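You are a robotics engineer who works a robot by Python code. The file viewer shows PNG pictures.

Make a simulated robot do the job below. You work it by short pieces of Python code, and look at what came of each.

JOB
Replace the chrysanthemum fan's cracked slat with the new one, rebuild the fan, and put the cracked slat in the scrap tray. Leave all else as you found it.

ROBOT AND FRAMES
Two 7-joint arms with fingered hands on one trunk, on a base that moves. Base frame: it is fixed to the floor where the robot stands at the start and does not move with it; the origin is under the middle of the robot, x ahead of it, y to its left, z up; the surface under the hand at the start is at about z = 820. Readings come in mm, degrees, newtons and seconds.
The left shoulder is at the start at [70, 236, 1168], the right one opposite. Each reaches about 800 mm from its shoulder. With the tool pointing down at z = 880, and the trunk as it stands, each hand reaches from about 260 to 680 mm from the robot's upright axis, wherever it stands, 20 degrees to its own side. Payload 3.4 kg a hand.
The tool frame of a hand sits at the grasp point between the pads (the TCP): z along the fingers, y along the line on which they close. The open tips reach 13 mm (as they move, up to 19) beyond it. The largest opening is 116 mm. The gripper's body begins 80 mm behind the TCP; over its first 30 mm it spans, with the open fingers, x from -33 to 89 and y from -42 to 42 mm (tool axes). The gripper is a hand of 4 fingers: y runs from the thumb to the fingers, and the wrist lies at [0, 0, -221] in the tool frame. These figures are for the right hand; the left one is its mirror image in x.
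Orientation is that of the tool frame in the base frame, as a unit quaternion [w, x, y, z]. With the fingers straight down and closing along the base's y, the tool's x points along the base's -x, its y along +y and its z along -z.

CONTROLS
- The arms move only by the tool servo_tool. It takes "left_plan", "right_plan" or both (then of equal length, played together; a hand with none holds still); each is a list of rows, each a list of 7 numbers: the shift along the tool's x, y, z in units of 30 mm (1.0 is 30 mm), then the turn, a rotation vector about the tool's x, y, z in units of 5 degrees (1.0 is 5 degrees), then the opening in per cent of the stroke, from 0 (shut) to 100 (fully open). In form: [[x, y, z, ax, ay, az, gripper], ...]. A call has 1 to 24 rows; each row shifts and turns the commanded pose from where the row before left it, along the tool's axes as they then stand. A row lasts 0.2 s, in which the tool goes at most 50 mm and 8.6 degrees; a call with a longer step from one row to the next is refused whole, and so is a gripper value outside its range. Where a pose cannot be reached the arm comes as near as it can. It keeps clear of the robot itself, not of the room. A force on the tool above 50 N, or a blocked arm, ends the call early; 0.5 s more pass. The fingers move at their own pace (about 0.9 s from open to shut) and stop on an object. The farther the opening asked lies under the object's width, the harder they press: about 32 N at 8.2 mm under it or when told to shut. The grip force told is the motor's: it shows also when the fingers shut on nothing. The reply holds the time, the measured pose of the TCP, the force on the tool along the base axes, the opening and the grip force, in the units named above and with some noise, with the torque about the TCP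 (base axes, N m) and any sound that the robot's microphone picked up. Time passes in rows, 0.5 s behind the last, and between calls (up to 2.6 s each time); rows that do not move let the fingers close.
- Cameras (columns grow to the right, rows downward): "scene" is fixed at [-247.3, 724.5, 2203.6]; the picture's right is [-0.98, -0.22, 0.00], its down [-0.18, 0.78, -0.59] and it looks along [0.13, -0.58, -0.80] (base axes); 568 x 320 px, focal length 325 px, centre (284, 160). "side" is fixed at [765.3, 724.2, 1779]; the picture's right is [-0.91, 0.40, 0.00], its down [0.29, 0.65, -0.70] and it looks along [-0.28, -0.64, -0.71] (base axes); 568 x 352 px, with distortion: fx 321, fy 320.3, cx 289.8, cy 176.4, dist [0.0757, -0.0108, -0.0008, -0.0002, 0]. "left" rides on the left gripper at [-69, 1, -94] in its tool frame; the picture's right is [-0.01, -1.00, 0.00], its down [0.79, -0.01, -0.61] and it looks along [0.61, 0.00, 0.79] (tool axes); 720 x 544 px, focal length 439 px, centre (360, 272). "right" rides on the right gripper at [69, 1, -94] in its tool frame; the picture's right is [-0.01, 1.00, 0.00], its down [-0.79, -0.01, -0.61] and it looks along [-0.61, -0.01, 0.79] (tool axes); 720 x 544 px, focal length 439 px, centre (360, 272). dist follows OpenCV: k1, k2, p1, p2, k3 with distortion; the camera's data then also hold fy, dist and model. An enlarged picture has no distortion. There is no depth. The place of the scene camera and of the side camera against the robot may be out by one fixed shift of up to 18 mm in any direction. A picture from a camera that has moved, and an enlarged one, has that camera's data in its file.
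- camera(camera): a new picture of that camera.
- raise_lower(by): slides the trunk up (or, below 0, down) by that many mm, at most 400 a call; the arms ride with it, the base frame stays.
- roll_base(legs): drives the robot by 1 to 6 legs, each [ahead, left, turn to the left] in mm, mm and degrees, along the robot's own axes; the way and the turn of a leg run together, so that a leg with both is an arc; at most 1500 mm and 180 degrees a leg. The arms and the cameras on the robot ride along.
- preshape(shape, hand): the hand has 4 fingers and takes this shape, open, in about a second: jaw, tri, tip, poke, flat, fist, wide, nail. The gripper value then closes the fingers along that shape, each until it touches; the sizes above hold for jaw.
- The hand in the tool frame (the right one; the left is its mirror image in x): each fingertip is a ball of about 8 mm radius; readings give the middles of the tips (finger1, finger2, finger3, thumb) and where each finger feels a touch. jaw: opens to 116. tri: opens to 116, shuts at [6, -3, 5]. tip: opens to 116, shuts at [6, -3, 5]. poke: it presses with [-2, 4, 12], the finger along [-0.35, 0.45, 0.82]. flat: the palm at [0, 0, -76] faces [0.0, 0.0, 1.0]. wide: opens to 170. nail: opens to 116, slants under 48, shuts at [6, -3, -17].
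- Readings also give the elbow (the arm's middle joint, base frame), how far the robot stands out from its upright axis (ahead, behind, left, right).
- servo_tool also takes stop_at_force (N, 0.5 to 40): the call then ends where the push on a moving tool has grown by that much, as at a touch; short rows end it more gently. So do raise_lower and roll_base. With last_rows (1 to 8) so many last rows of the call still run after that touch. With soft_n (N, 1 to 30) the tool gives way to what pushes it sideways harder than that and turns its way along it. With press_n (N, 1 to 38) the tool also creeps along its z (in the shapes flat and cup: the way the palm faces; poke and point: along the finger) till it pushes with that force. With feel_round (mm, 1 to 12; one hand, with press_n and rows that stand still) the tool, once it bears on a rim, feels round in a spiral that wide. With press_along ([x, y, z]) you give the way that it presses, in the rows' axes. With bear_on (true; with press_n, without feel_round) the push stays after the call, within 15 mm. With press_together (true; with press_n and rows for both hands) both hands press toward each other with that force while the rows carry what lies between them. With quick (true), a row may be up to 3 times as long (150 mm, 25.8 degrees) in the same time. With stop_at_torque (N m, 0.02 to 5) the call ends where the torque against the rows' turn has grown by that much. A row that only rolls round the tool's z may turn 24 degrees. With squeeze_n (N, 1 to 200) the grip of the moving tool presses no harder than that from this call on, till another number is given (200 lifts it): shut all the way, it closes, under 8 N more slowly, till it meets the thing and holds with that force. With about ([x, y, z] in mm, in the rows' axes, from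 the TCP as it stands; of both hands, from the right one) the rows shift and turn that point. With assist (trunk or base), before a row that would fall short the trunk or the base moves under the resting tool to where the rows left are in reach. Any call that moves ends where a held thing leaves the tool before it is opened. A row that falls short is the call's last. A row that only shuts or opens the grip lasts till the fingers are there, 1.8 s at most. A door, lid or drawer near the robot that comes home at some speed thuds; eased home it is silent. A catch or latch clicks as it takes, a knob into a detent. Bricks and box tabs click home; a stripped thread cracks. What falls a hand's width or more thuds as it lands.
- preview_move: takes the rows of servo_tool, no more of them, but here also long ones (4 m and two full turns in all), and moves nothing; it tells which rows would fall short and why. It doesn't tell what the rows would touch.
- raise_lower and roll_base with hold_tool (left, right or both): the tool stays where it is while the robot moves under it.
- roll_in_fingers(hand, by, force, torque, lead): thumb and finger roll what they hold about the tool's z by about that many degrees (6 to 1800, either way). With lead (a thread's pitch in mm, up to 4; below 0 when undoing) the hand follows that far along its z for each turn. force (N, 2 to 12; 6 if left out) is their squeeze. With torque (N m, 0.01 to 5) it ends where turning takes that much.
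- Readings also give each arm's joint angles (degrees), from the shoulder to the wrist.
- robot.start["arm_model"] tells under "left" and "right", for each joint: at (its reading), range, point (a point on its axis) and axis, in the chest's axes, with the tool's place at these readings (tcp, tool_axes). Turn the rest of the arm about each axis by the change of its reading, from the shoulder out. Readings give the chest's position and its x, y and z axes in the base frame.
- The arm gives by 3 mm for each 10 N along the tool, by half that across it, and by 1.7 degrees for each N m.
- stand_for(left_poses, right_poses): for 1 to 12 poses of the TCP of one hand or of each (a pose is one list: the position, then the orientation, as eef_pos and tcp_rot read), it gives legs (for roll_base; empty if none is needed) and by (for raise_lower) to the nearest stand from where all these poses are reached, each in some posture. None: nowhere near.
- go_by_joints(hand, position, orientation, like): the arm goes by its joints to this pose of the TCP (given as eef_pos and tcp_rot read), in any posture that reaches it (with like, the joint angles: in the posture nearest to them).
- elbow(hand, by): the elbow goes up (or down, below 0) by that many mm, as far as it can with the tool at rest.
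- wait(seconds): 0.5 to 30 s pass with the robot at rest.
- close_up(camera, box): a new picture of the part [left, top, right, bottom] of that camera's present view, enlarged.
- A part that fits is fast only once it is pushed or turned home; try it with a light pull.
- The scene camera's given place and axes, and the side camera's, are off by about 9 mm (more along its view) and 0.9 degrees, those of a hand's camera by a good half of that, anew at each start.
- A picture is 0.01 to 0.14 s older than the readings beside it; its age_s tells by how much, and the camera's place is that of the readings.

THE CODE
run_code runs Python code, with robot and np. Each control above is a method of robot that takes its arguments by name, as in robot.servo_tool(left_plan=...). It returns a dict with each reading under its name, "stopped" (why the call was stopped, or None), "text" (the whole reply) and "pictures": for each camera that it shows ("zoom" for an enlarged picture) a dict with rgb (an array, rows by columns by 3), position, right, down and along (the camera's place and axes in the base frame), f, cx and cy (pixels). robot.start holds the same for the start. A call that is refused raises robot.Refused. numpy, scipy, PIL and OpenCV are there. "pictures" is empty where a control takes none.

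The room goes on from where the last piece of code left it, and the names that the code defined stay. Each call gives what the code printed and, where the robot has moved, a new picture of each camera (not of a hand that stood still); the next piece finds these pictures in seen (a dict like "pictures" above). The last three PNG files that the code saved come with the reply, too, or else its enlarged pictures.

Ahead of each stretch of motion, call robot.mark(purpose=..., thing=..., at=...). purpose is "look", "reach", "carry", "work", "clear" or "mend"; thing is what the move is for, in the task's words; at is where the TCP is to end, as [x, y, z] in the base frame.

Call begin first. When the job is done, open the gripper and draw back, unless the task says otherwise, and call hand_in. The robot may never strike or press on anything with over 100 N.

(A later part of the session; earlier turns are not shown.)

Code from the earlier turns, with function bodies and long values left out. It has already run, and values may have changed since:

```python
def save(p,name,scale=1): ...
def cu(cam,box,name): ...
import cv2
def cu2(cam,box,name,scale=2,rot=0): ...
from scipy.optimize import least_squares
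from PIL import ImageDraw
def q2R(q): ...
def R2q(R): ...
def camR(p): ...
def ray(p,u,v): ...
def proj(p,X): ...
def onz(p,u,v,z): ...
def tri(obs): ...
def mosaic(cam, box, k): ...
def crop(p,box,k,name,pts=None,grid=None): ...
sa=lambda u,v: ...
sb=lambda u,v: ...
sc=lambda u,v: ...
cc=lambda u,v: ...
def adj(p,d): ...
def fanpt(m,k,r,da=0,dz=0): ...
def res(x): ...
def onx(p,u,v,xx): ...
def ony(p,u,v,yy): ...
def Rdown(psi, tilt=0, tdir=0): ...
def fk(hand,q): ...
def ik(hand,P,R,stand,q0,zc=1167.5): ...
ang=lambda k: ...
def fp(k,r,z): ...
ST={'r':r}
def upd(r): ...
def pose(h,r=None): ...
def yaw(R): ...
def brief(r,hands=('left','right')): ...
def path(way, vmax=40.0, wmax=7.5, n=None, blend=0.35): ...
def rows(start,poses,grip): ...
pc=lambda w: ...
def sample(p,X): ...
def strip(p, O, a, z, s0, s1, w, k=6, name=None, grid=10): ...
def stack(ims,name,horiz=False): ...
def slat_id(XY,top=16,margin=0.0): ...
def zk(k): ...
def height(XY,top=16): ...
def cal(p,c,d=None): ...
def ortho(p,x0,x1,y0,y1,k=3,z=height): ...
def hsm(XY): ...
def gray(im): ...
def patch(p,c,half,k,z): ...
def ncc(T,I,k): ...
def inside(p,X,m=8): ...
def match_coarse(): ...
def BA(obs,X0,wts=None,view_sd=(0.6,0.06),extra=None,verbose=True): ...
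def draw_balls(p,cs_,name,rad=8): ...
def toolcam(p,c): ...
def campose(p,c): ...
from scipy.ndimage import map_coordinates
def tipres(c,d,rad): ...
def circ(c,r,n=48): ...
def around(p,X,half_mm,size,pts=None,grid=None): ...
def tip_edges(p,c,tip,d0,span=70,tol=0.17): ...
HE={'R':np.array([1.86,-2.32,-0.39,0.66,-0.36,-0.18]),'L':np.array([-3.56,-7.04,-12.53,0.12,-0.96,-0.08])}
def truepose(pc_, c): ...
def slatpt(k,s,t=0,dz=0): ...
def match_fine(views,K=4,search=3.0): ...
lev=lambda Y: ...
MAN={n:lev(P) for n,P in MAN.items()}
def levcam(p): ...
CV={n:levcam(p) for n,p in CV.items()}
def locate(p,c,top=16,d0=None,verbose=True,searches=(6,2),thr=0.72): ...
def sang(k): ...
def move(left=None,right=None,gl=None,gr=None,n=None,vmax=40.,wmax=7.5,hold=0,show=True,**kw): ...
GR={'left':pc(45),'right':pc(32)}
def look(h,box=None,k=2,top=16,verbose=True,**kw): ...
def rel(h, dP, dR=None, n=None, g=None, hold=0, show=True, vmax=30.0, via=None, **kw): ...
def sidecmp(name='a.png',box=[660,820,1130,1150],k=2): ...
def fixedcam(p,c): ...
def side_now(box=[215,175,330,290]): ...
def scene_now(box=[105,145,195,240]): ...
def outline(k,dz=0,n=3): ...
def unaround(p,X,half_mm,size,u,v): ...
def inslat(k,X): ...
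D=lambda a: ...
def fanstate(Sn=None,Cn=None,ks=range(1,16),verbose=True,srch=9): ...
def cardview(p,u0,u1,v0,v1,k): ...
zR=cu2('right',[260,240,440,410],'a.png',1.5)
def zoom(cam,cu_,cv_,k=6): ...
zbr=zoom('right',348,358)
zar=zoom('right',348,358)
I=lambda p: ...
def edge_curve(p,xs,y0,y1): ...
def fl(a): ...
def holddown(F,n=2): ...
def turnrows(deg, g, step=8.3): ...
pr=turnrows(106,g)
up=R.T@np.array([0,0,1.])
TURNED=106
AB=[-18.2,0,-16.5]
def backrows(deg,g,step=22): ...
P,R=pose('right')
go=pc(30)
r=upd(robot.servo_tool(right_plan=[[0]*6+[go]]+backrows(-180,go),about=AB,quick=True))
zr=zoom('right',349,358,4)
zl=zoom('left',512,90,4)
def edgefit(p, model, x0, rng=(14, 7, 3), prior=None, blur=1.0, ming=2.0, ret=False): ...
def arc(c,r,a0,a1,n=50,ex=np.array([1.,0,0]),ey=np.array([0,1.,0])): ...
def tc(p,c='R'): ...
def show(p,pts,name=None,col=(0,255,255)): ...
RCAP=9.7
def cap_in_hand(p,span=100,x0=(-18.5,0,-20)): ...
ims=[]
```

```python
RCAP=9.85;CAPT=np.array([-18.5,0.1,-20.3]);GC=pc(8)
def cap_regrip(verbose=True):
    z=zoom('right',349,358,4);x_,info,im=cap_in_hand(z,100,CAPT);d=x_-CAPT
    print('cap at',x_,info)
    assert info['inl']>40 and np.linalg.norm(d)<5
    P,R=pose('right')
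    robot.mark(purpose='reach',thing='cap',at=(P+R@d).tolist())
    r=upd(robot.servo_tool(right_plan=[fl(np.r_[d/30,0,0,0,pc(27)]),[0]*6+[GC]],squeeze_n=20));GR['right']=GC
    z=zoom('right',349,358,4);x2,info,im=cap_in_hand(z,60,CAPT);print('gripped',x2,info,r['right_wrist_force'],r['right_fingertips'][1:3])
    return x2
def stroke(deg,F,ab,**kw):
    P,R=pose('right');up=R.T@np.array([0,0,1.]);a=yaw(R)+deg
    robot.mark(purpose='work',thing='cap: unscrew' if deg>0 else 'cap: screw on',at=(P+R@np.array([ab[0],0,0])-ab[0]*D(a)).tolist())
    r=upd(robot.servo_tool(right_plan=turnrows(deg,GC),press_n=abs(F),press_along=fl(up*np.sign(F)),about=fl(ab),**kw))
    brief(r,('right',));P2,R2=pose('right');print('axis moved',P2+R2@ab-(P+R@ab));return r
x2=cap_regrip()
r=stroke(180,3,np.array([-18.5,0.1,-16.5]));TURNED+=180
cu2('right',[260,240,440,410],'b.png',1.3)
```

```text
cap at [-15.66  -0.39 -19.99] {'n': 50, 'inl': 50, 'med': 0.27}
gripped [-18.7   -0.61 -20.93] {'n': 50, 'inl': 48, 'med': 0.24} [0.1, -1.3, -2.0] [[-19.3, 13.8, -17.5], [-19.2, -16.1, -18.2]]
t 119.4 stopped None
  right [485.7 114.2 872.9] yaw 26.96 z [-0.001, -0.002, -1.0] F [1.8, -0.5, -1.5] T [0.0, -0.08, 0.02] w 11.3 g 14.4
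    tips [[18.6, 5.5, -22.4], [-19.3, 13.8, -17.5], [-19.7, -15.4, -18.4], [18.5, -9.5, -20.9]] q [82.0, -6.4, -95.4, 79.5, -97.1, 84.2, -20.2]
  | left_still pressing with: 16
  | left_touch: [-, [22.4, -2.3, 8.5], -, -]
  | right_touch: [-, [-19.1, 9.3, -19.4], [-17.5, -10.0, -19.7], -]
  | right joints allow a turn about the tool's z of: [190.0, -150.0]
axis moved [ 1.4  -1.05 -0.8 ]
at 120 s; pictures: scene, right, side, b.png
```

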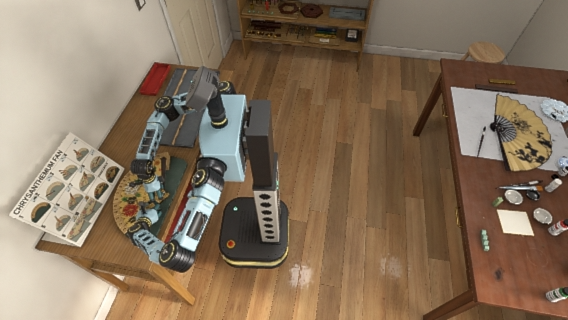

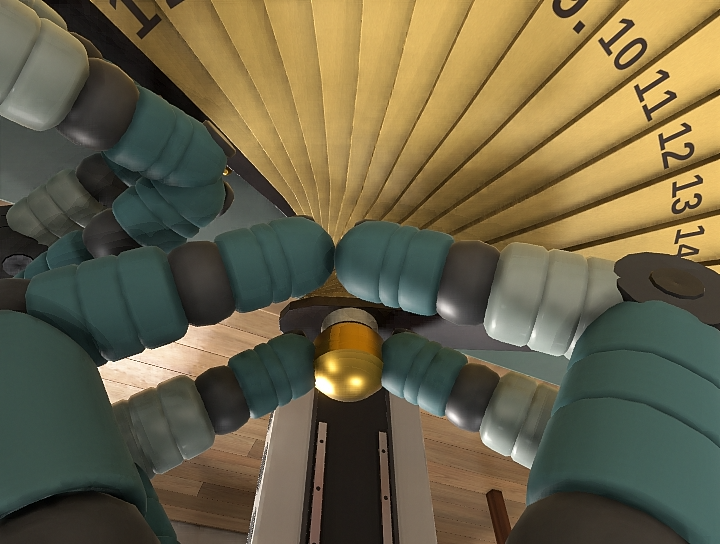

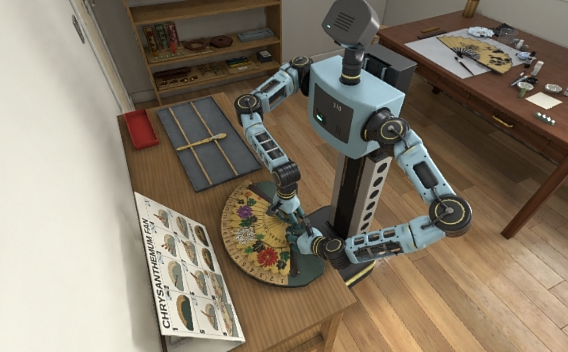

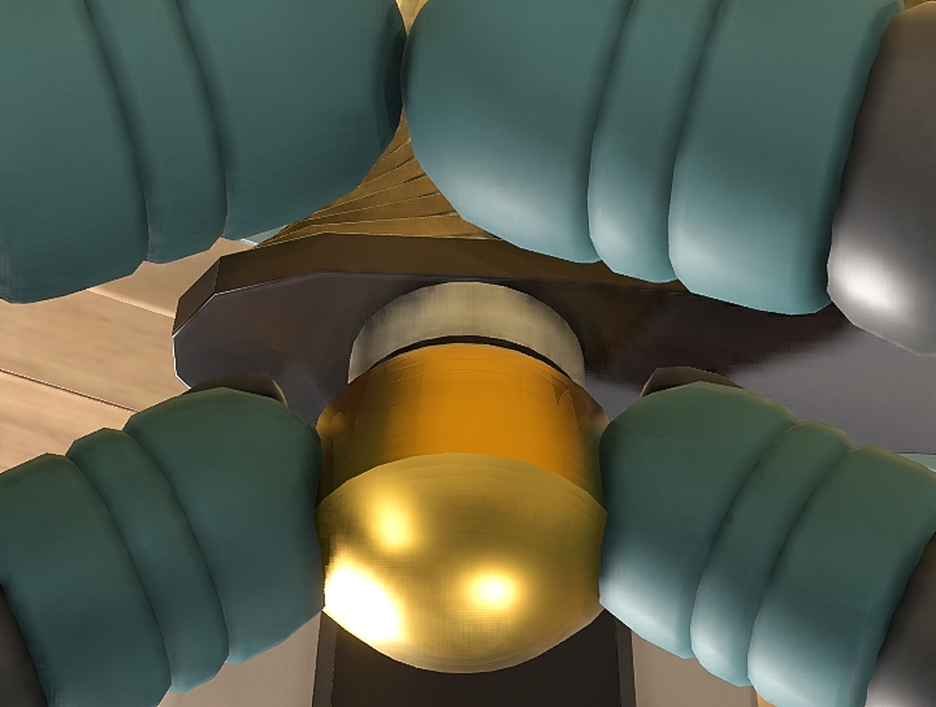

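```python
CAPT=np.array([-18.6,0.0,-21.3]);ABn=np.array([-18.6,0.0,-16.5])
def rewind(deg):
    P,R=pose('right');go=pc(30);a=yaw(R)+deg
    robot.mark(purpose='reach',thing='cap: new grip for the next stroke',at=(P+R@np.array([ABn[0],0,0])-ABn[0]*D(a)).tolist())
    r=upd(robot.servo_tool(right_plan=[[0]*6+[go]]+backrows(deg,go),about=fl(ABn),quick=True));GR['right']=go
    assert r['stopped'] is None,r['stopped']
GAPS=[]
def unscrew(n):
    global TURNED
    for i in range(n):
        rewind(-180);GAPS.append((TURNED,zoom('left',512,90,4)))
        cap_regrip();z0=pose('right')[0][2]
        r=stroke(180,3,ABn);TURNED+=180
        if pose('right')[0][2]-z0>3.5 or r['stopped']: print('FREE or stopped',TURNED);break
unscrew(3)
stack([I(zl)]+[I(GAPS[-1][1])],'a.png',True);cu2('right',[260,240,440,410],'b.png',1.3)
```

```text
cap at [-18.5   -1.39 -20.23] {'n': 49, 'inl': 48, 'med': 0.26}
gripped [-18.9    0.38 -19.8 ] {'n': 50, 'inl': 50, 'med': 0.2} [-0.6, 0.8, 3.2] [[-19.1, 15.1, -15.1], [-19.5, -15.2, -15.5]]
t 131.1 stopped None
  right [484.4 113.8 873.6] yaw 27.41 z [-0.001, -0.002, -1.0] F [2.1, 2.7, -2.1] T [-0.03, 0.0, -0.02] w 7.9 g 0.2
    tips [[18.7, 12.5, -16.6], [-18.6, 12.5, -17.1], [-19.5, -14.1, -16.6], [18.8, -12.0, -16.4]] q [82.4, -6.3, -95.6, 79.6, -96.7, 84.0, -20.5]
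  | left_still pressing with: 16
  | left_touch: [-, [22.1, -2.0, 8.3], -, -]
  | right_touch: [-, [-18.8, 8.3, -17.4], [-17.7, -9.1, -16.9], -]
  | right joints allow a turn about the tool's z of: [190.0, -150.0]
axis moved [ 0.72  0.62 -0.88]
cap at [-18.35   0.35 -20.07] {'n': 48, 'inl': 47, 'med': 0.27}
gripped [-18.52  -0.34 -20.55] {'n': 50, 'inl': 49, 'med': 0.19} [0.2, -1.4, 2.0] [[-19.4, 15.1, -16.3], [-19.3, -14.9, -15.3]]
t 143.9 stopped None
  right [484.7 113.4 875.2] yaw 27.29 z [0.005, -0.005, -1.0] F [1.9, 2.4, -3.8] T [0.04, -0.02, -0.06] w 8.5 g 0.0
    tips [[18.7, 11.8, -17.8], [-19.1, 13.8, -16.6], [-19.3, -14.3, -16.8], [19.6, -12.1, -18.0]] q [83.1, -6.4, -96.3, 79.8, -96.0, 83.5, -20.1]
  | left_still pressing with: 16
  | left_touch: [-, [22.5, -2.8, 8.2], -, -]
  | right_touch: [-, [-18.2, 9.0, -16.7], [-19.6, -8.6, -17.2], -]
  | right joints allow a turn about the tool's z of: [190.0, -150.0]
axis moved [ 1.41 -0.06  0.49]
cap at [-18.45   0.6  -19.92] {'n': 48, 'inl': 45, 'med': 0.23}
gripped [-18.11  -0.5  -21.48] {'n': 50, 'inl': 49, 'med': 0.23} [-1.0, -1.9, 0.6] [[-18.9, 13.9, -18.4], [-19.1, -15.3, -18.8]]
t 156.4 stopped None
  right [484.3 113.2 874.8] yaw 27.07 z [0.001, -0.004, -1.0] F [2.0, -2.5, -2.0] T [0.03, -0.04, 0.0] w 11.4 g 14.5
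    tips [[19.3, 5.9, -23.3], [-18.4, 13.8, -18.1], [-18.6, -13.8, -17.7], [18.6, -9.6, -21.6]] q [83.6, -6.6, -96.7, 79.6, -95.4, 83.1, -20.1]
  | left_still pressing with: 16
  | left_touch: [-, [23.0, -3.0, 7.4], -, -]
  | right_touch: [-, [-18.8, 10.4, -19.0], [-18.8, -8.9, -19.8], -]
  | right joints allow a turn about the tool's z of: [190.0, -150.0]
axis moved [ 1.05 -0.69  1.19]
at 157 s; pictures: scene, side, a.png, b.png
```

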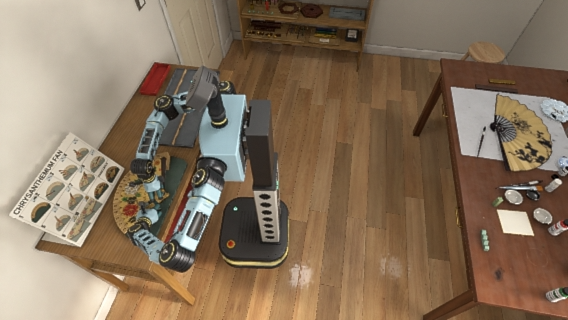

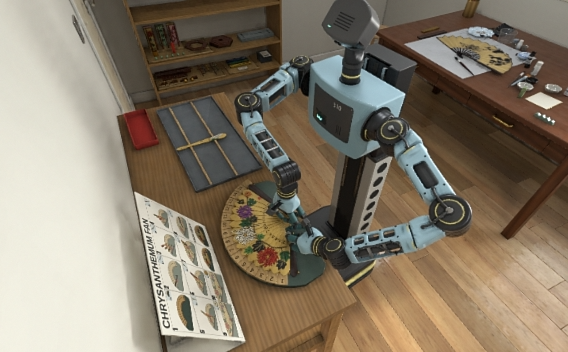

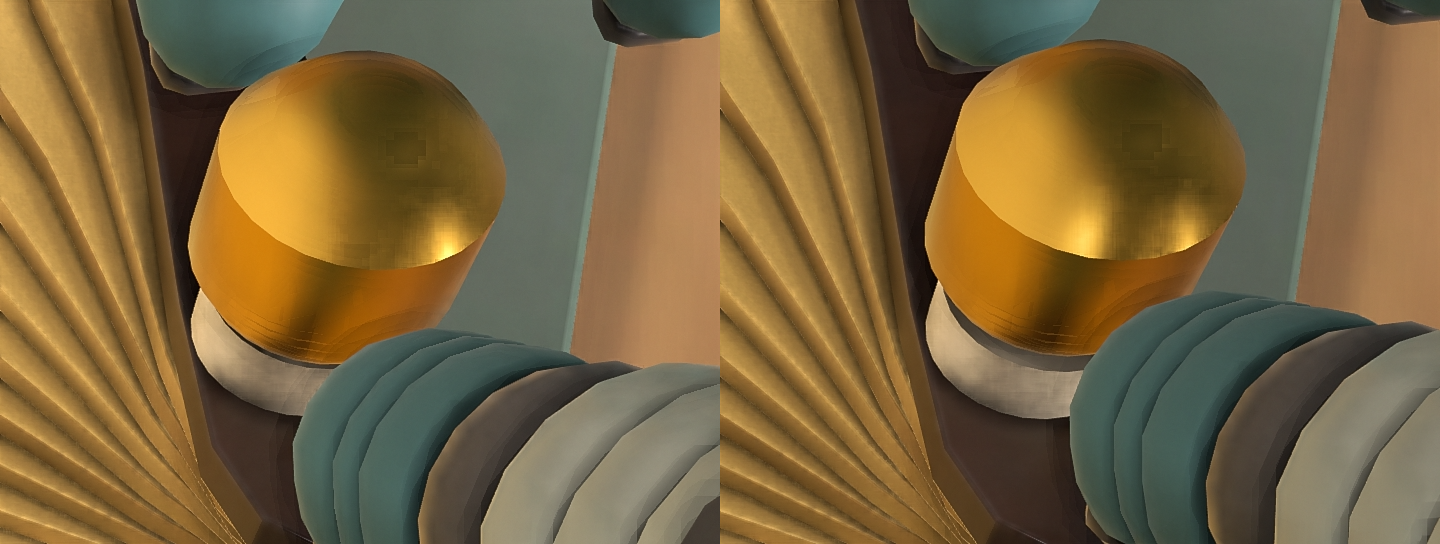

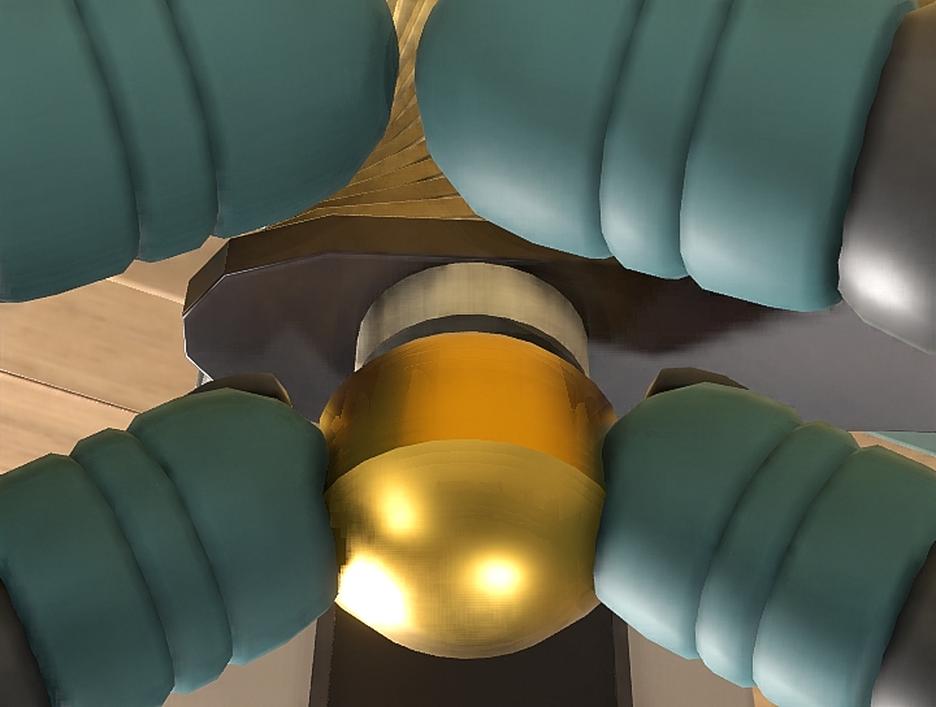

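```python
ABn=np.array([-18.15,0.0,-16.5]);CAPT=np.array([-18.5,0.0,-21.8])
def unscrew(n):
    global TURNED
    for i in range(n):
        rewind(-180);GAPS.append((TURNED,zoom('left',512,90,4)))
        cap_regrip();z0=pose('right')[0][2]
        r=stroke(180,2.2,ABn);TURNED+=180
        if pose('right')[0][2]-z0>3.5 or r['stopped']: print('FREE or stopped',TURNED);break
unscrew(4);print(TURNED)
stack([I(zl)]+[I(GAPS[-1][1])],'a.png',True);cu2('right',[260,240,440,410],'b.png',1.3)
```

```text
cap at [-16.98  -0.42 -20.4 ] {'n': 49, 'inl': 49, 'med': 0.2}
gripped [-18.64  -0.21 -19.18] {'n': 50, 'inl': 49, 'med': 0.19} [0.2, -1.5, 2.9] [[-18.4, 14.5, -15.5], [-19.4, -15.4, -15.3]]
t 169.4 stopped None
  right [484.  113.7 874.8] yaw 27.54 z [-0.002, -0.0, -1.0] F [2.3, 3.1, -3.0] T [-0.04, 0.01, -0.04] w 8.4 g 0.0
    tips [[18.7, 11.6, -16.8], [-19.3, 14.0, -17.1], [-19.0, -14.6, -17.1], [19.7, -11.9, -16.9]] q [84.1, -6.4, -97.1, 80.1, -94.8, 82.6, -20.3]
  | left_still pressing with: 16
  | left_touch: [-, [21.6, -2.8, 7.9], -, -]
  | right_touch: [-, [-19.6, 9.2, -17.2], [-18.1, -8.6, -16.4], -]
  | right joints allow a turn about the tool's z of: [190.0, -150.0]
axis moved [ 1.27  0.14 -1.19]
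cap at [-18.37   0.02 -19.32] {'n': 48, 'inl': 48, 'med': 0.27}
gripped [-18.67   0.28 -20.78] {'n': 50, 'inl': 50, 'med': 0.25} [-1.2, -1.3, 0.9] [[-18.9, 14.3, -16.2], [-18.5, -15.4, -17.0]]
t 182.9 stopped None
  right [482.9 115.6 875.5] yaw 27.41 z [-0.002, 0.001, -1.0] F [2.5, 5.0, -2.8] T [-0.04, -0.02, -0.08] w 9.0 g 0.0
    tips [[19.6, 12.1, -17.8], [-19.2, 12.1, -16.7], [-19.4, -14.1, -16.0], [18.6, -11.6, -18.3]] q [84.4, -6.2, -97.4, 80.3, -94.3, 82.2, -20.2]
  | left_still pressing with: 16
  | left_touch: [-, [21.8, -2.9, 7.8], -, -]
  | right_touch: [-, [-18.9, 8.9, -16.3], [-18.9, -10.3, -16.2], -]
  | right joints allow a turn about the tool's z of: [190.0, -150.0]
axis moved [-0.43  3.39  1.21]
cap at [-18.55  -0.24 -20.34] {'n': 49, 'inl': 48, 'med': 0.26}
gripped [-18.28   0.04 -19.91] {'n': 49, 'inl': 49, 'med': 0.19} [-0.5, -1.4, 3.8] [[-19.6, 14.9, -15.2], [-18.1, -14.7, -15.4]]
t 195.3 stopped None
  right [483.8 112.1 876.6] yaw 27.29 z [-0.001, -0.002, -1.0] F [1.0, 1.2, -2.4] T [0.0, 0.03, -0.02] w 8.6 g 0.2
    tips [[18.8, 12.0, -17.1], [-19.9, 13.9, -16.7], [-18.9, -14.0, -16.7], [18.6, -11.5, -17.1]] q [84.7, -6.6, -97.6, 79.8, -93.9, 82.4, -20.2]
  | left_still pressing with: 16
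  | left_touch: [-, [21.6, -2.7, 7.3], -, -]
  | right_touch: [-, [-18.7, 8.8, -16.6], [-19.4, -9.0, -17.5], -]
  | right joints allow a turn about the tool's z of: [190.0, -150.0]
axis moved [ 1.1  -0.3   0.01]
cap at [-17.84   0.33 -20.48] {'n': 48, 'inl': 48, 'med': 0.25}
gripped [-20.22  -0.11 -21.1 ] {'n': 50, 'inl': 49, 'med': 0.17} [-0.5, -0.7, -0.2] [[-18.9, 13.8, -18.1], [-18.4, -14.6, -18.1]]
t 207.6 stopped None
  right [483.7 112.  875.8] yaw 27.54 z [-0.001, -0.002, -1.0] F [0.7, 0.1, -0.2] T [0.02, 0.02, 0.0] w 7.6 g 0.1
    tips [[19.3, 12.5, -16.2], [-19.3, 12.9, -15.4], [-18.6, -12.7, -16.3], [18.6, -11.7, -18.3]] q [85.0, -6.4, -97.9, 80.4, -93.8, 82.1, -20.0]
  | left_still pressing with: 16
  | left_touch: [-, [20.6, -2.0, 8.0], -, -]
  | right_touch: [-, [-18.4, 9.8, -16.1], [-19.1, -10.0, -17.6], -]
  | right joints allow a turn about the tool's z of: [190.0, -150.0]
axis moved [1.44 0.31 0.91]
1546
at 209 s; pictures: scene, right, side, a.png, b.png
```

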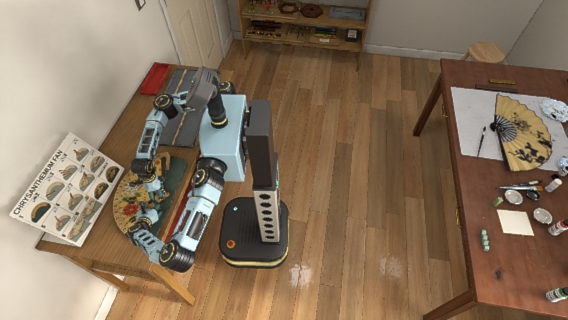

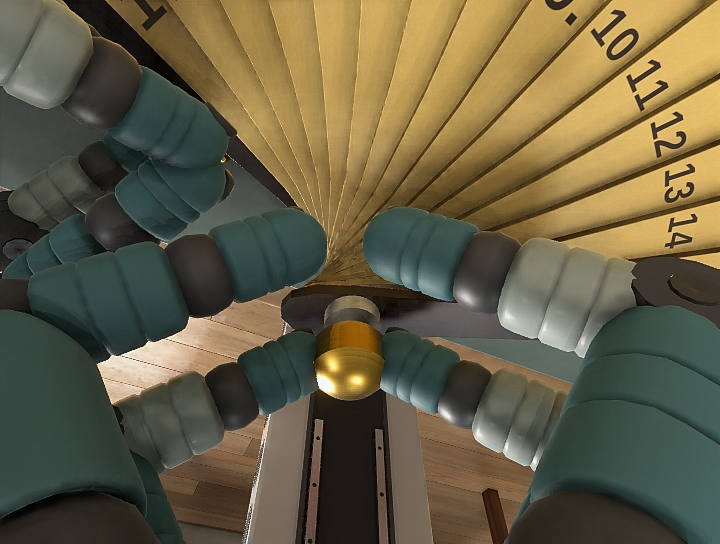

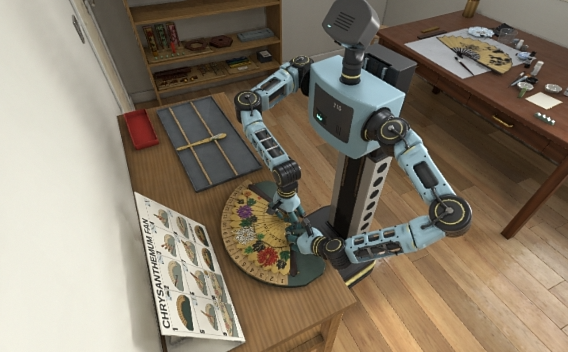

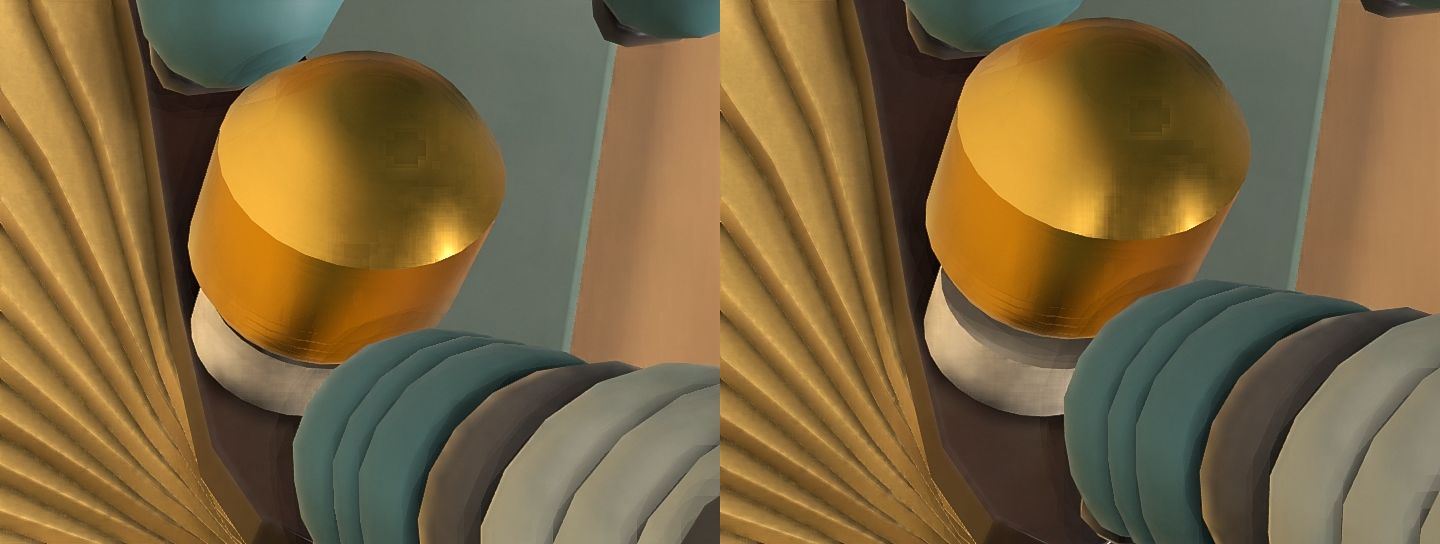

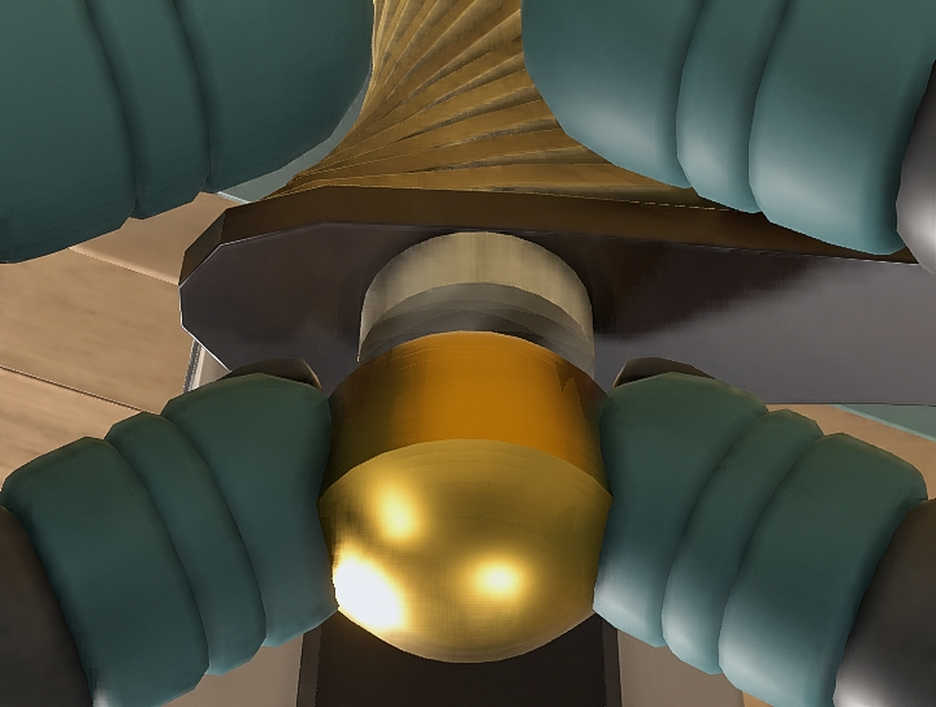

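```python
pl=robot.camera(camera='left')['pictures']['left']
pr_=robot.camera(camera='right')
print(pr_['text'][:2500])
pr=pr_['pictures']['right']
ps=robot.camera(camera='side')['pictures']['side']
pc_=robot.camera(camera='scene')['pictures']['scene']
from PIL import Image
Image.fromarray(np.hstack([pl['rgb'],pr['rgb']])).save('a.png')
a=np.vstack([ps['rgb'],pc_['rgb']])
Image.fromarray(cv2.resize(a,None,fx=2,fy=2,interpolation=cv2.INTER_CUBIC)).save('b.png')
z=zoom('left',512,90,4)
Image.fromarray(z['rgb']).save('c.png')
print(pose('right'),pose('left'))
```

```text
taken
(array([483.7, 112. , 875.8]), array([[ 0.89,  0.46, -0.  ],
       [ 0.46, -0.89, -0.  ],
       [-0.  ,  0.  , -1.  ]])) (array([489.2, 170.4, 862.6]), array([[-0.15,  0.95,  0.27],
       [ 0.48,  0.31, -0.82],
       [-0.86,  0.  , -0.5 ]]))
at 213 s; pictures: a.png, b.png, c.png
```

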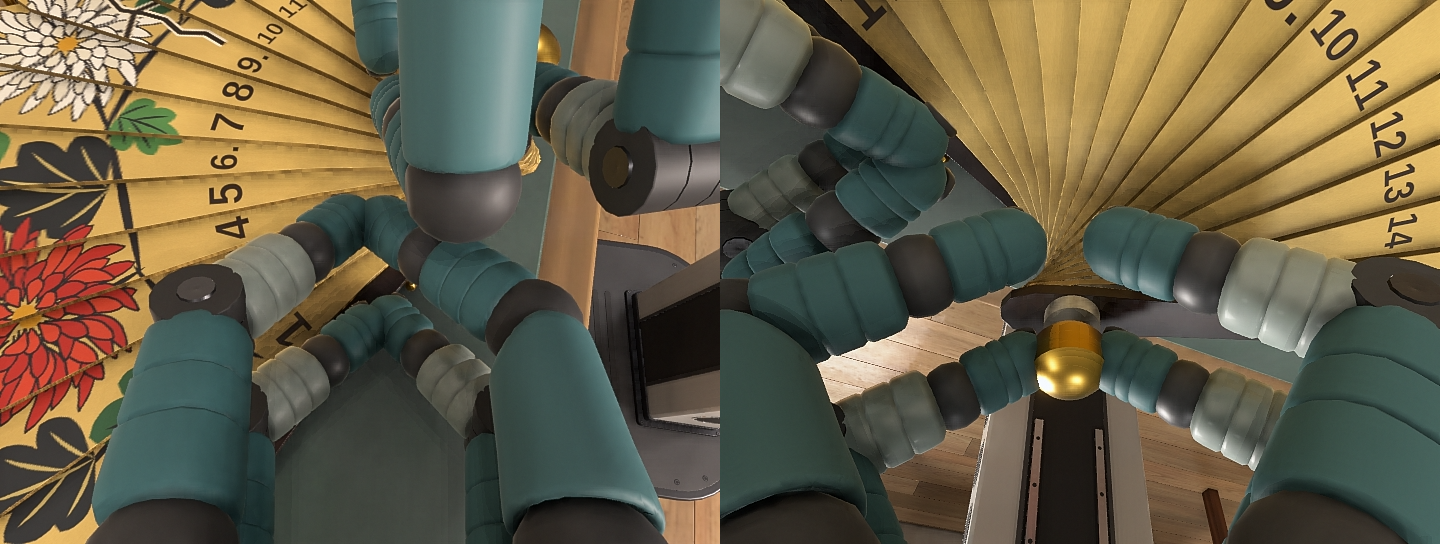

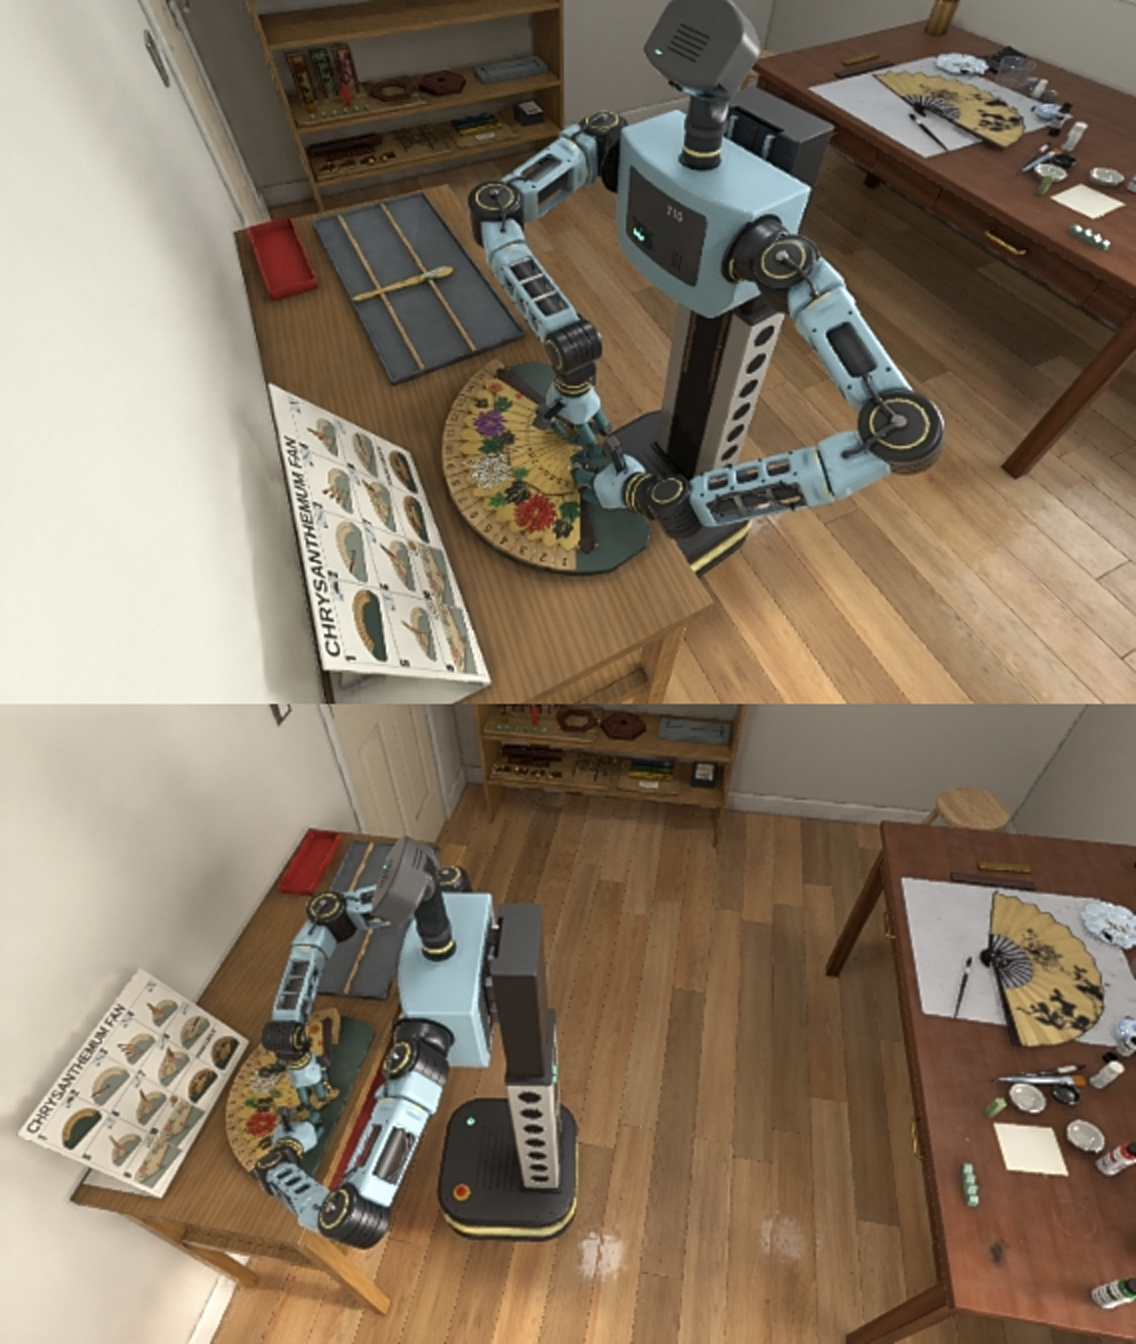

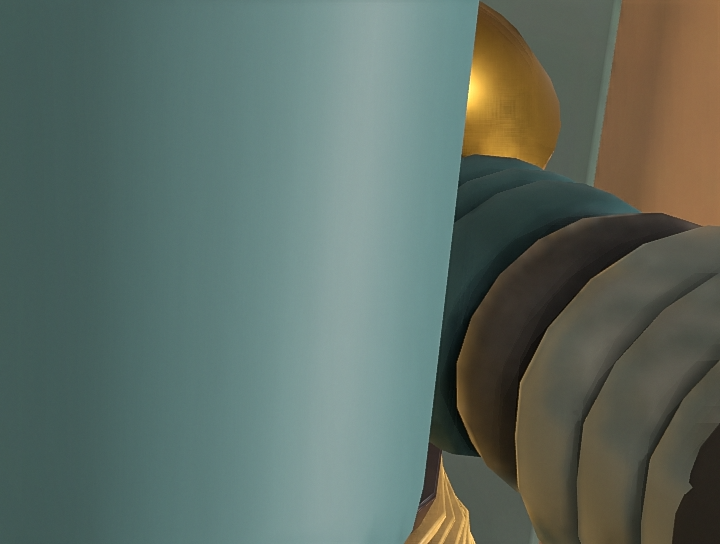

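```python
z0=zoom('right',349,335,5);I(z0).save('a.png')
r=ST['r'];brief(r)
```

```text
t 207.6 stopped None
  left [489.2 170.4 862.6] yaw 107.84 z [0.267, -0.822, -0.502] F [-0.7, 1.6, 16.5] T [0.1, 0.09, 0.03] w 0.0 g 7.8
    tips [[-18.8, 5.4, 4.6], [19.3, -1.2, 1.5], [18.5, -8.1, 5.2], [-18.5, -4.3, 5.0]] q [56.4, 78.2, -89.4, 109.3, 146.2, -40.3, -8.4]
  right [483.7 112.  875.8] yaw 27.54 z [-0.001, -0.002, -1.0] F [0.7, 0.1, -0.2] T [0.02, 0.02, 0.0] w 7.6 g 0.1
    tips [[19.3, 12.5, -16.2], [-19.3, 12.9, -15.4], [-18.6, -12.7, -16.3], [18.6, -11.7, -18.3]] q [85.0, -6.4, -97.9, 80.4, -93.8, 82.1, -20.0]
  | left_still pressing with: 16
  | left_touch: [-, [20.6, -2.0, 8.0], -, -]
  | right_touch: [-, [-18.4, 9.8, -16.1], [-19.1, -10.0, -17.6], -]
  | right joints allow a turn about the tool's z of: [190.0, -150.0]
at 213 s; pictures: a.png
```

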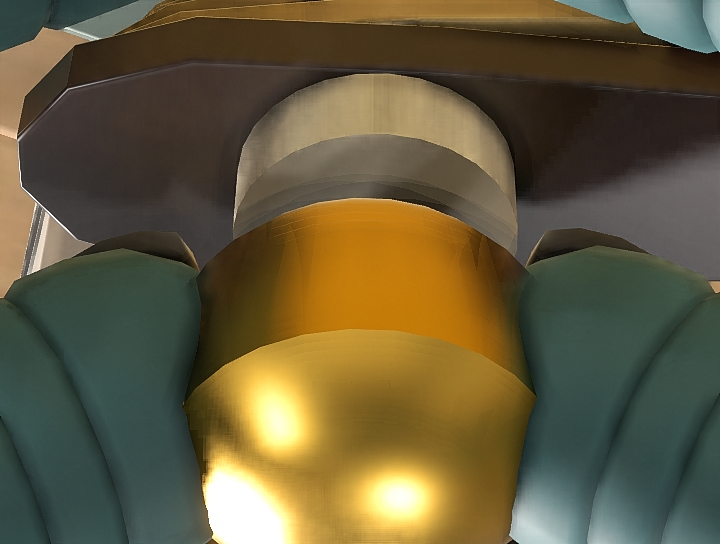

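```python
print(CV.keys(), [ (k,CV[k]['rgb'].shape,np.round(CV[k]['position'])) for k in CV])
print(MAN.keys() if isinstance(MAN,dict) else MAN)
q=tc(z0)
pts=[circ([-18.5,0,-22.9],9.85),circ([-18.5,0,-14.2],9.85),circ([-18.5,0,-8],8),circ([-18.5,0,-3.2],8)]
pts.append(np.array([[x,s*8.8,-6.5] for x in np.arange(-23,-14.9,1) for s in(1,-1)]))
show(q,pts,'a.png')
x_,info,im=cap_in_hand(zoom('right',349,358,4),60,CAPT);print(x_,info)
```

```text
dict_keys(['R0', 'L0', 'R1', 'L1', 'R2', 'L2', 'S0', 'C0']) [('R0', (840, 1440, 3), array([ 488., -110., 1158.])), ('L0', (600, 1320, 3), array([ 569.,  295., 1219.])), ('R1', (840, 1440, 3), array([ 627.,  -97., 1157.])), ('L1', (810, 1260, 3), array([ 635.,  316., 1218.])), ('R2', (1140, 1441, 3), array([ 531.,  -65., 1048.])), ('L2', (1140, 1441, 3), array([ 428.,  231., 1097.])), ('S0', (1224, 1308, 3), array([ 755.,  725., 1772.])), ('C0', (1080, 810, 3), array([-254.,  719., 2195.]))]
dict_keys(['cap', 'pinA', 'pinC', 'pinB', 'b1', 'b2', 'b3', 'b4', 'b5', 'jend', 'tray_fl', 'tray_nl', 'tray_nr', 'tray_fr', 'hole', 'ntip', 'red_fr', 'red_nr', 'rail1r', 'rail2r'])
[-16.98   0.27 -21.91] {'n': 50, 'inl': 50, 'med': 0.21}
at 213 s; pictures: a.png
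```

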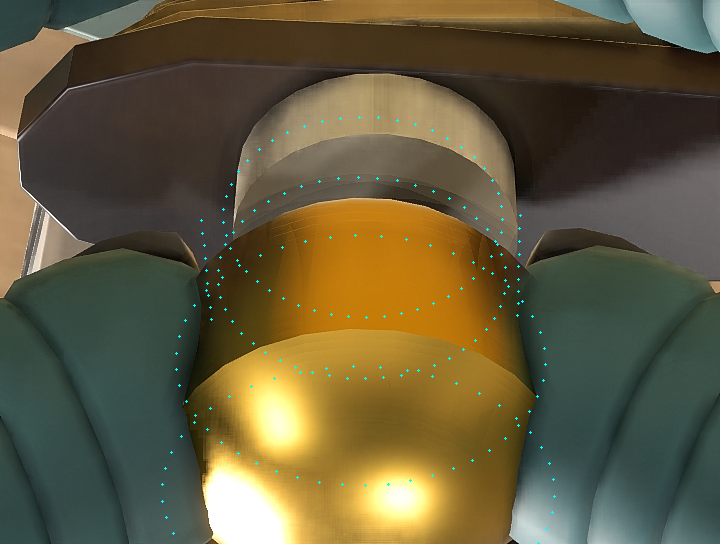

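```python
def topv(p,x0,x1,y0,y1,z,k=2.5,grid=50):
    # rows: x from x1 (top) to x0; columns: y from y1 (left) to y0
    xs=x1-(np.arange(int((x1-x0)*k))+.5)/k;ys=y1-(np.arange(int((y1-y0)*k))+.5)/k
    X=np.dstack([np.repeat(xs[:,None],len(ys),1),np.repeat(ys[None],len(xs),0),np.full((len(xs),len(ys)),z)])
    im=Image.fromarray(sample(p,X));d=ImageDraw.Draw(im)
    for x in np.arange(np.ceil(x0/grid)*grid,x1,grid):
        d.text((0,(x1-x)*k-5),'%d'%x,fill=(255,255,0))
        for y in np.arange(np.ceil(y0/grid)*grid,y1,grid):
            u,v=(y1-y)*k,(x1-x)*k;d.line([(u-3,v),(u+3,v)],fill=(0,255,255));d.line([(u,v-3),(u,v+3)],fill=(0,255,255))
    for y in np.arange(np.ceil(y0/grid)*grid,y1,grid): d.text(((y1-y)*k-8,0),'%d'%y,fill=(255,255,0))
    return im
topv(CV['R0'],380,800,-520,100,835,2).save('a.png')
topv(CV['S0'],380,960,-840,400,835,1.2).save('b.png')
topv(CV['R1'],380,800,-520,100,835,2).save('c.png')
print(MAN)
```

```text
{'cap': array([468.08, 103.55, 894.67]), 'pinA': array([476.35, 153.4 , 837.34]), 'pinC': array([460.16,  81.94, 837.02]), 'pinB': array([523.59, 295.69, 845.41]), 'b1': array([428.28, 300.82, 835.1 ]), 'b2': array([450.9 , 323.93, 834.87]), 'b3': array([518.3 , 336.34, 835.24]), 'b4': array([439.8 , -96.34, 836.47]), 'b5': array([ 463.13, -118.84,  833.64]), 'jend': array([ 543.89, -120.11,  875.36]), 'tray_fl': array([ 736.16, -178.75,  836.4 ]), 'tray_nl': array([ 451.38, -209.95,  829.49]), 'tray_nr': array([ 508.61, -816.31,  835.55]), 'tray_fr': array([ 792.  , -783.9 ,  838.94]), 'hole': array([ 738.  , -449.27,  837.93]), 'ntip': array([ 529.73, -469.6 ,  836.64]), 'red_fr': array([ 935.09, -792.99,  848.62]), 'red_nr': array([ 838.24, -803.63,  846.83]), 'rail1r': array([ 728.21, -788.15,  835.82]), 'rail2r': array([ 618.88, -796.24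,  837.3 ])}
at 213 s; pictures: a.png, b.png, c.png
```

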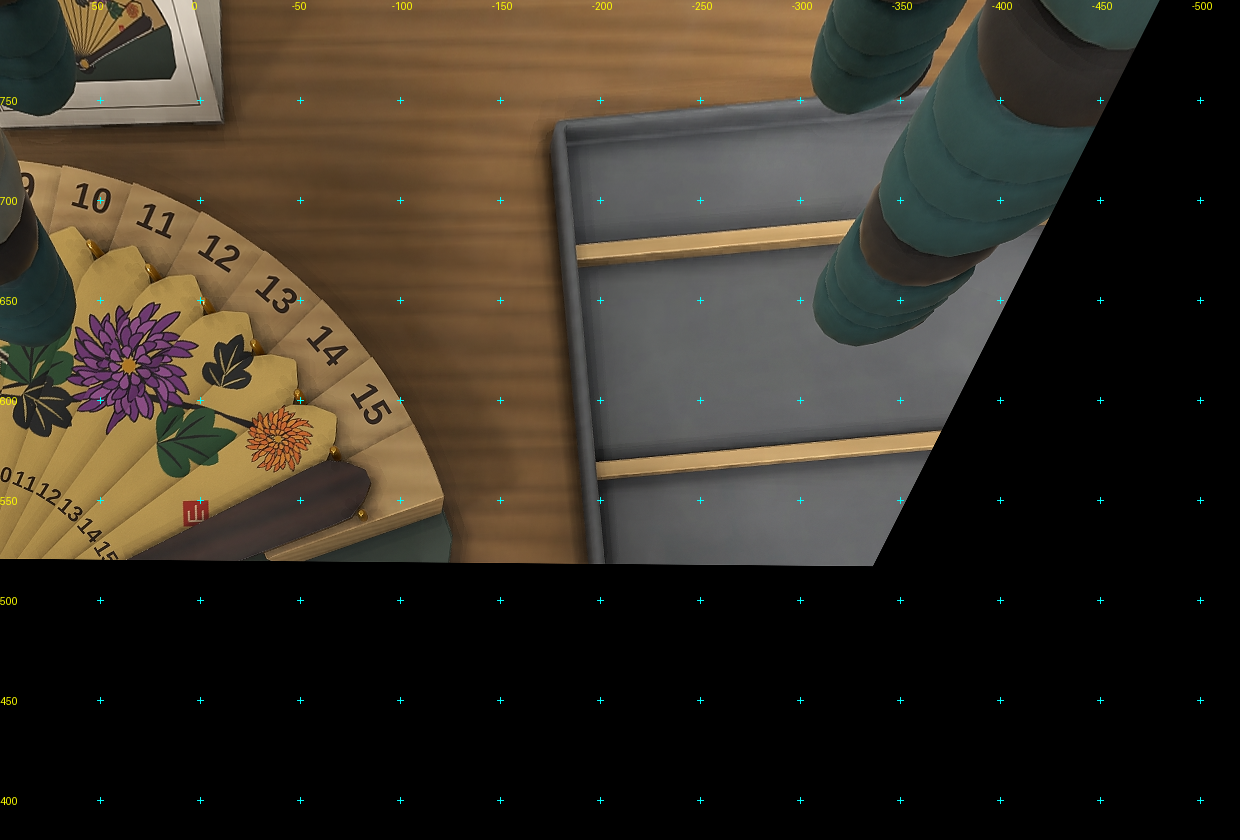

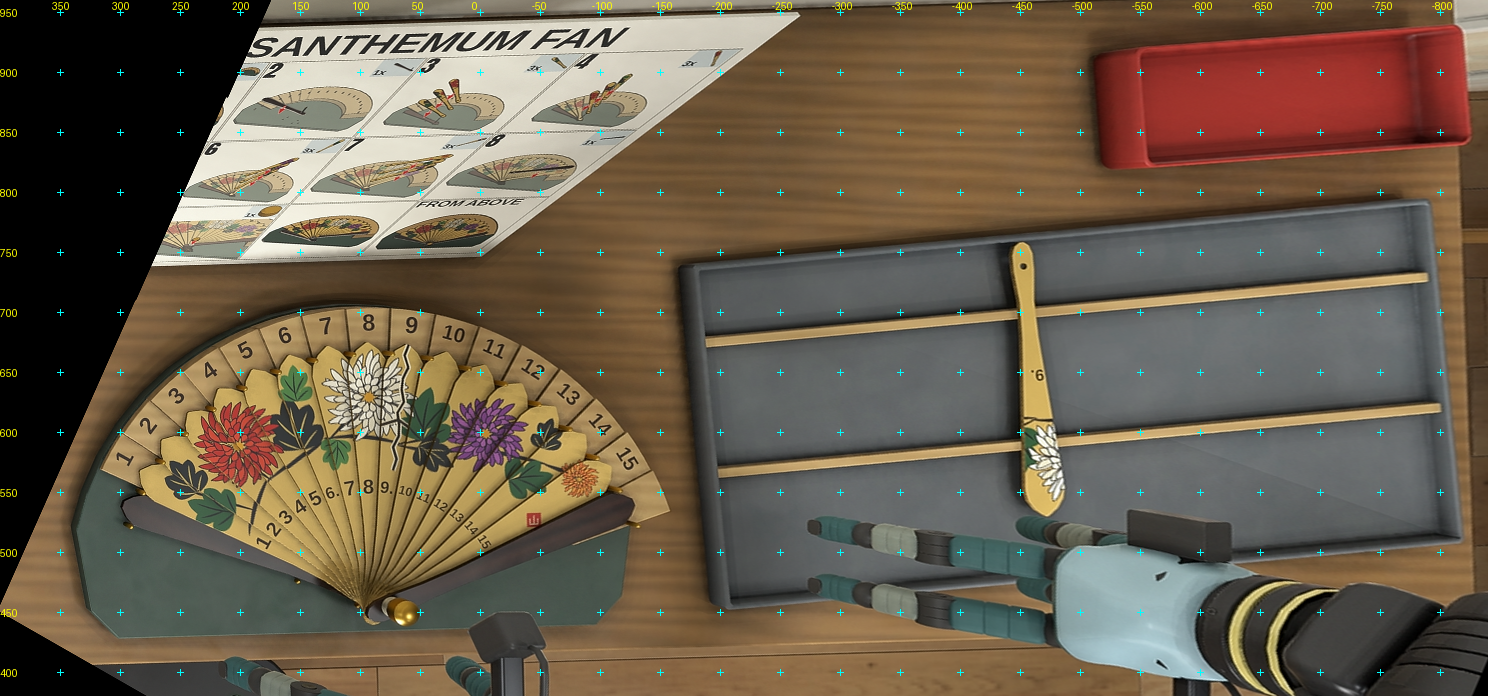

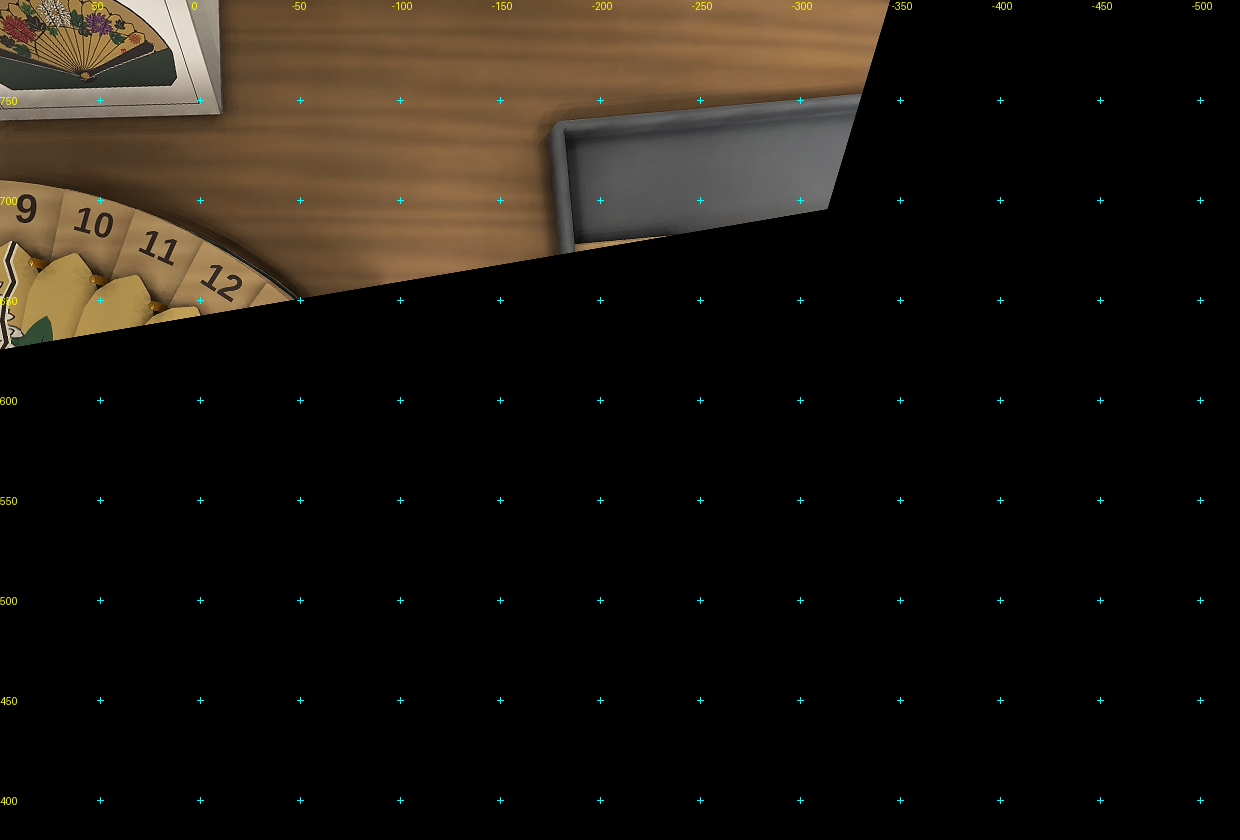

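```python
P,R=pose('right')
robot.mark(purpose='carry',thing='cap: lift it off the post',at=(P+[0,0,18]).tolist())
up=R.T@np.array([0,0,1.])
r=upd(robot.servo_tool(right_plan=[fl(np.r_[up*d/30,0,0,0,GC]) for d in (0.8,1,1.2,2,3,5,5)],stop_at_force=3))
brief(r)
z1=zoom('right',349,300,4);zl=zoom('left',512,90,4)
stack([I(z1),I(zl)],'a.png',True)
```

```text
t 214.9 stopped None
  left [489.3 170.3 862.5] yaw 107.84 z [0.267, -0.822, -0.502] F [0.5, 1.7, 16.2] T [0.05, 0.05, -0.03] w 0.0 g 5.1
    tips [[-18.8, 5.4, 4.6], [19.3, -1.2, 1.5], [18.5, -8.1, 5.2], [-19.4, -3.1, 3.1]] q [56.4, 78.2, -89.4, 109.3, 146.2, -40.3, -8.5]
  right [482.4 113.6 893.8] yaw 27.29 z [-0.001, -0.004, -1.0] F [-0.3, -0.9, 1.2] T [-0.04, -0.01, 0.02] w 7.8 g 0.1
    tips [[19.3, 12.5, -16.2], [-18.5, 11.0, -16.9], [-19.1, -11.8, -16.9], [18.6, -11.7, -18.3]] q [86.6, -6.2, -96.3, 81.0, -92.5, 83.8, -19.6]
  | left_still pressing with: 16
  | left_touch: [-, [21.2, -2.5, 8.0], -, -]
  | right_touch: [-, [-19.2, 9.7, -17.9], [-19.0, -9.3, -17.1], -]
  | right joints allow a turn about the tool's z of: [190.0, -150.0]
at 216 s; pictures: scene, right, side, a.png
```

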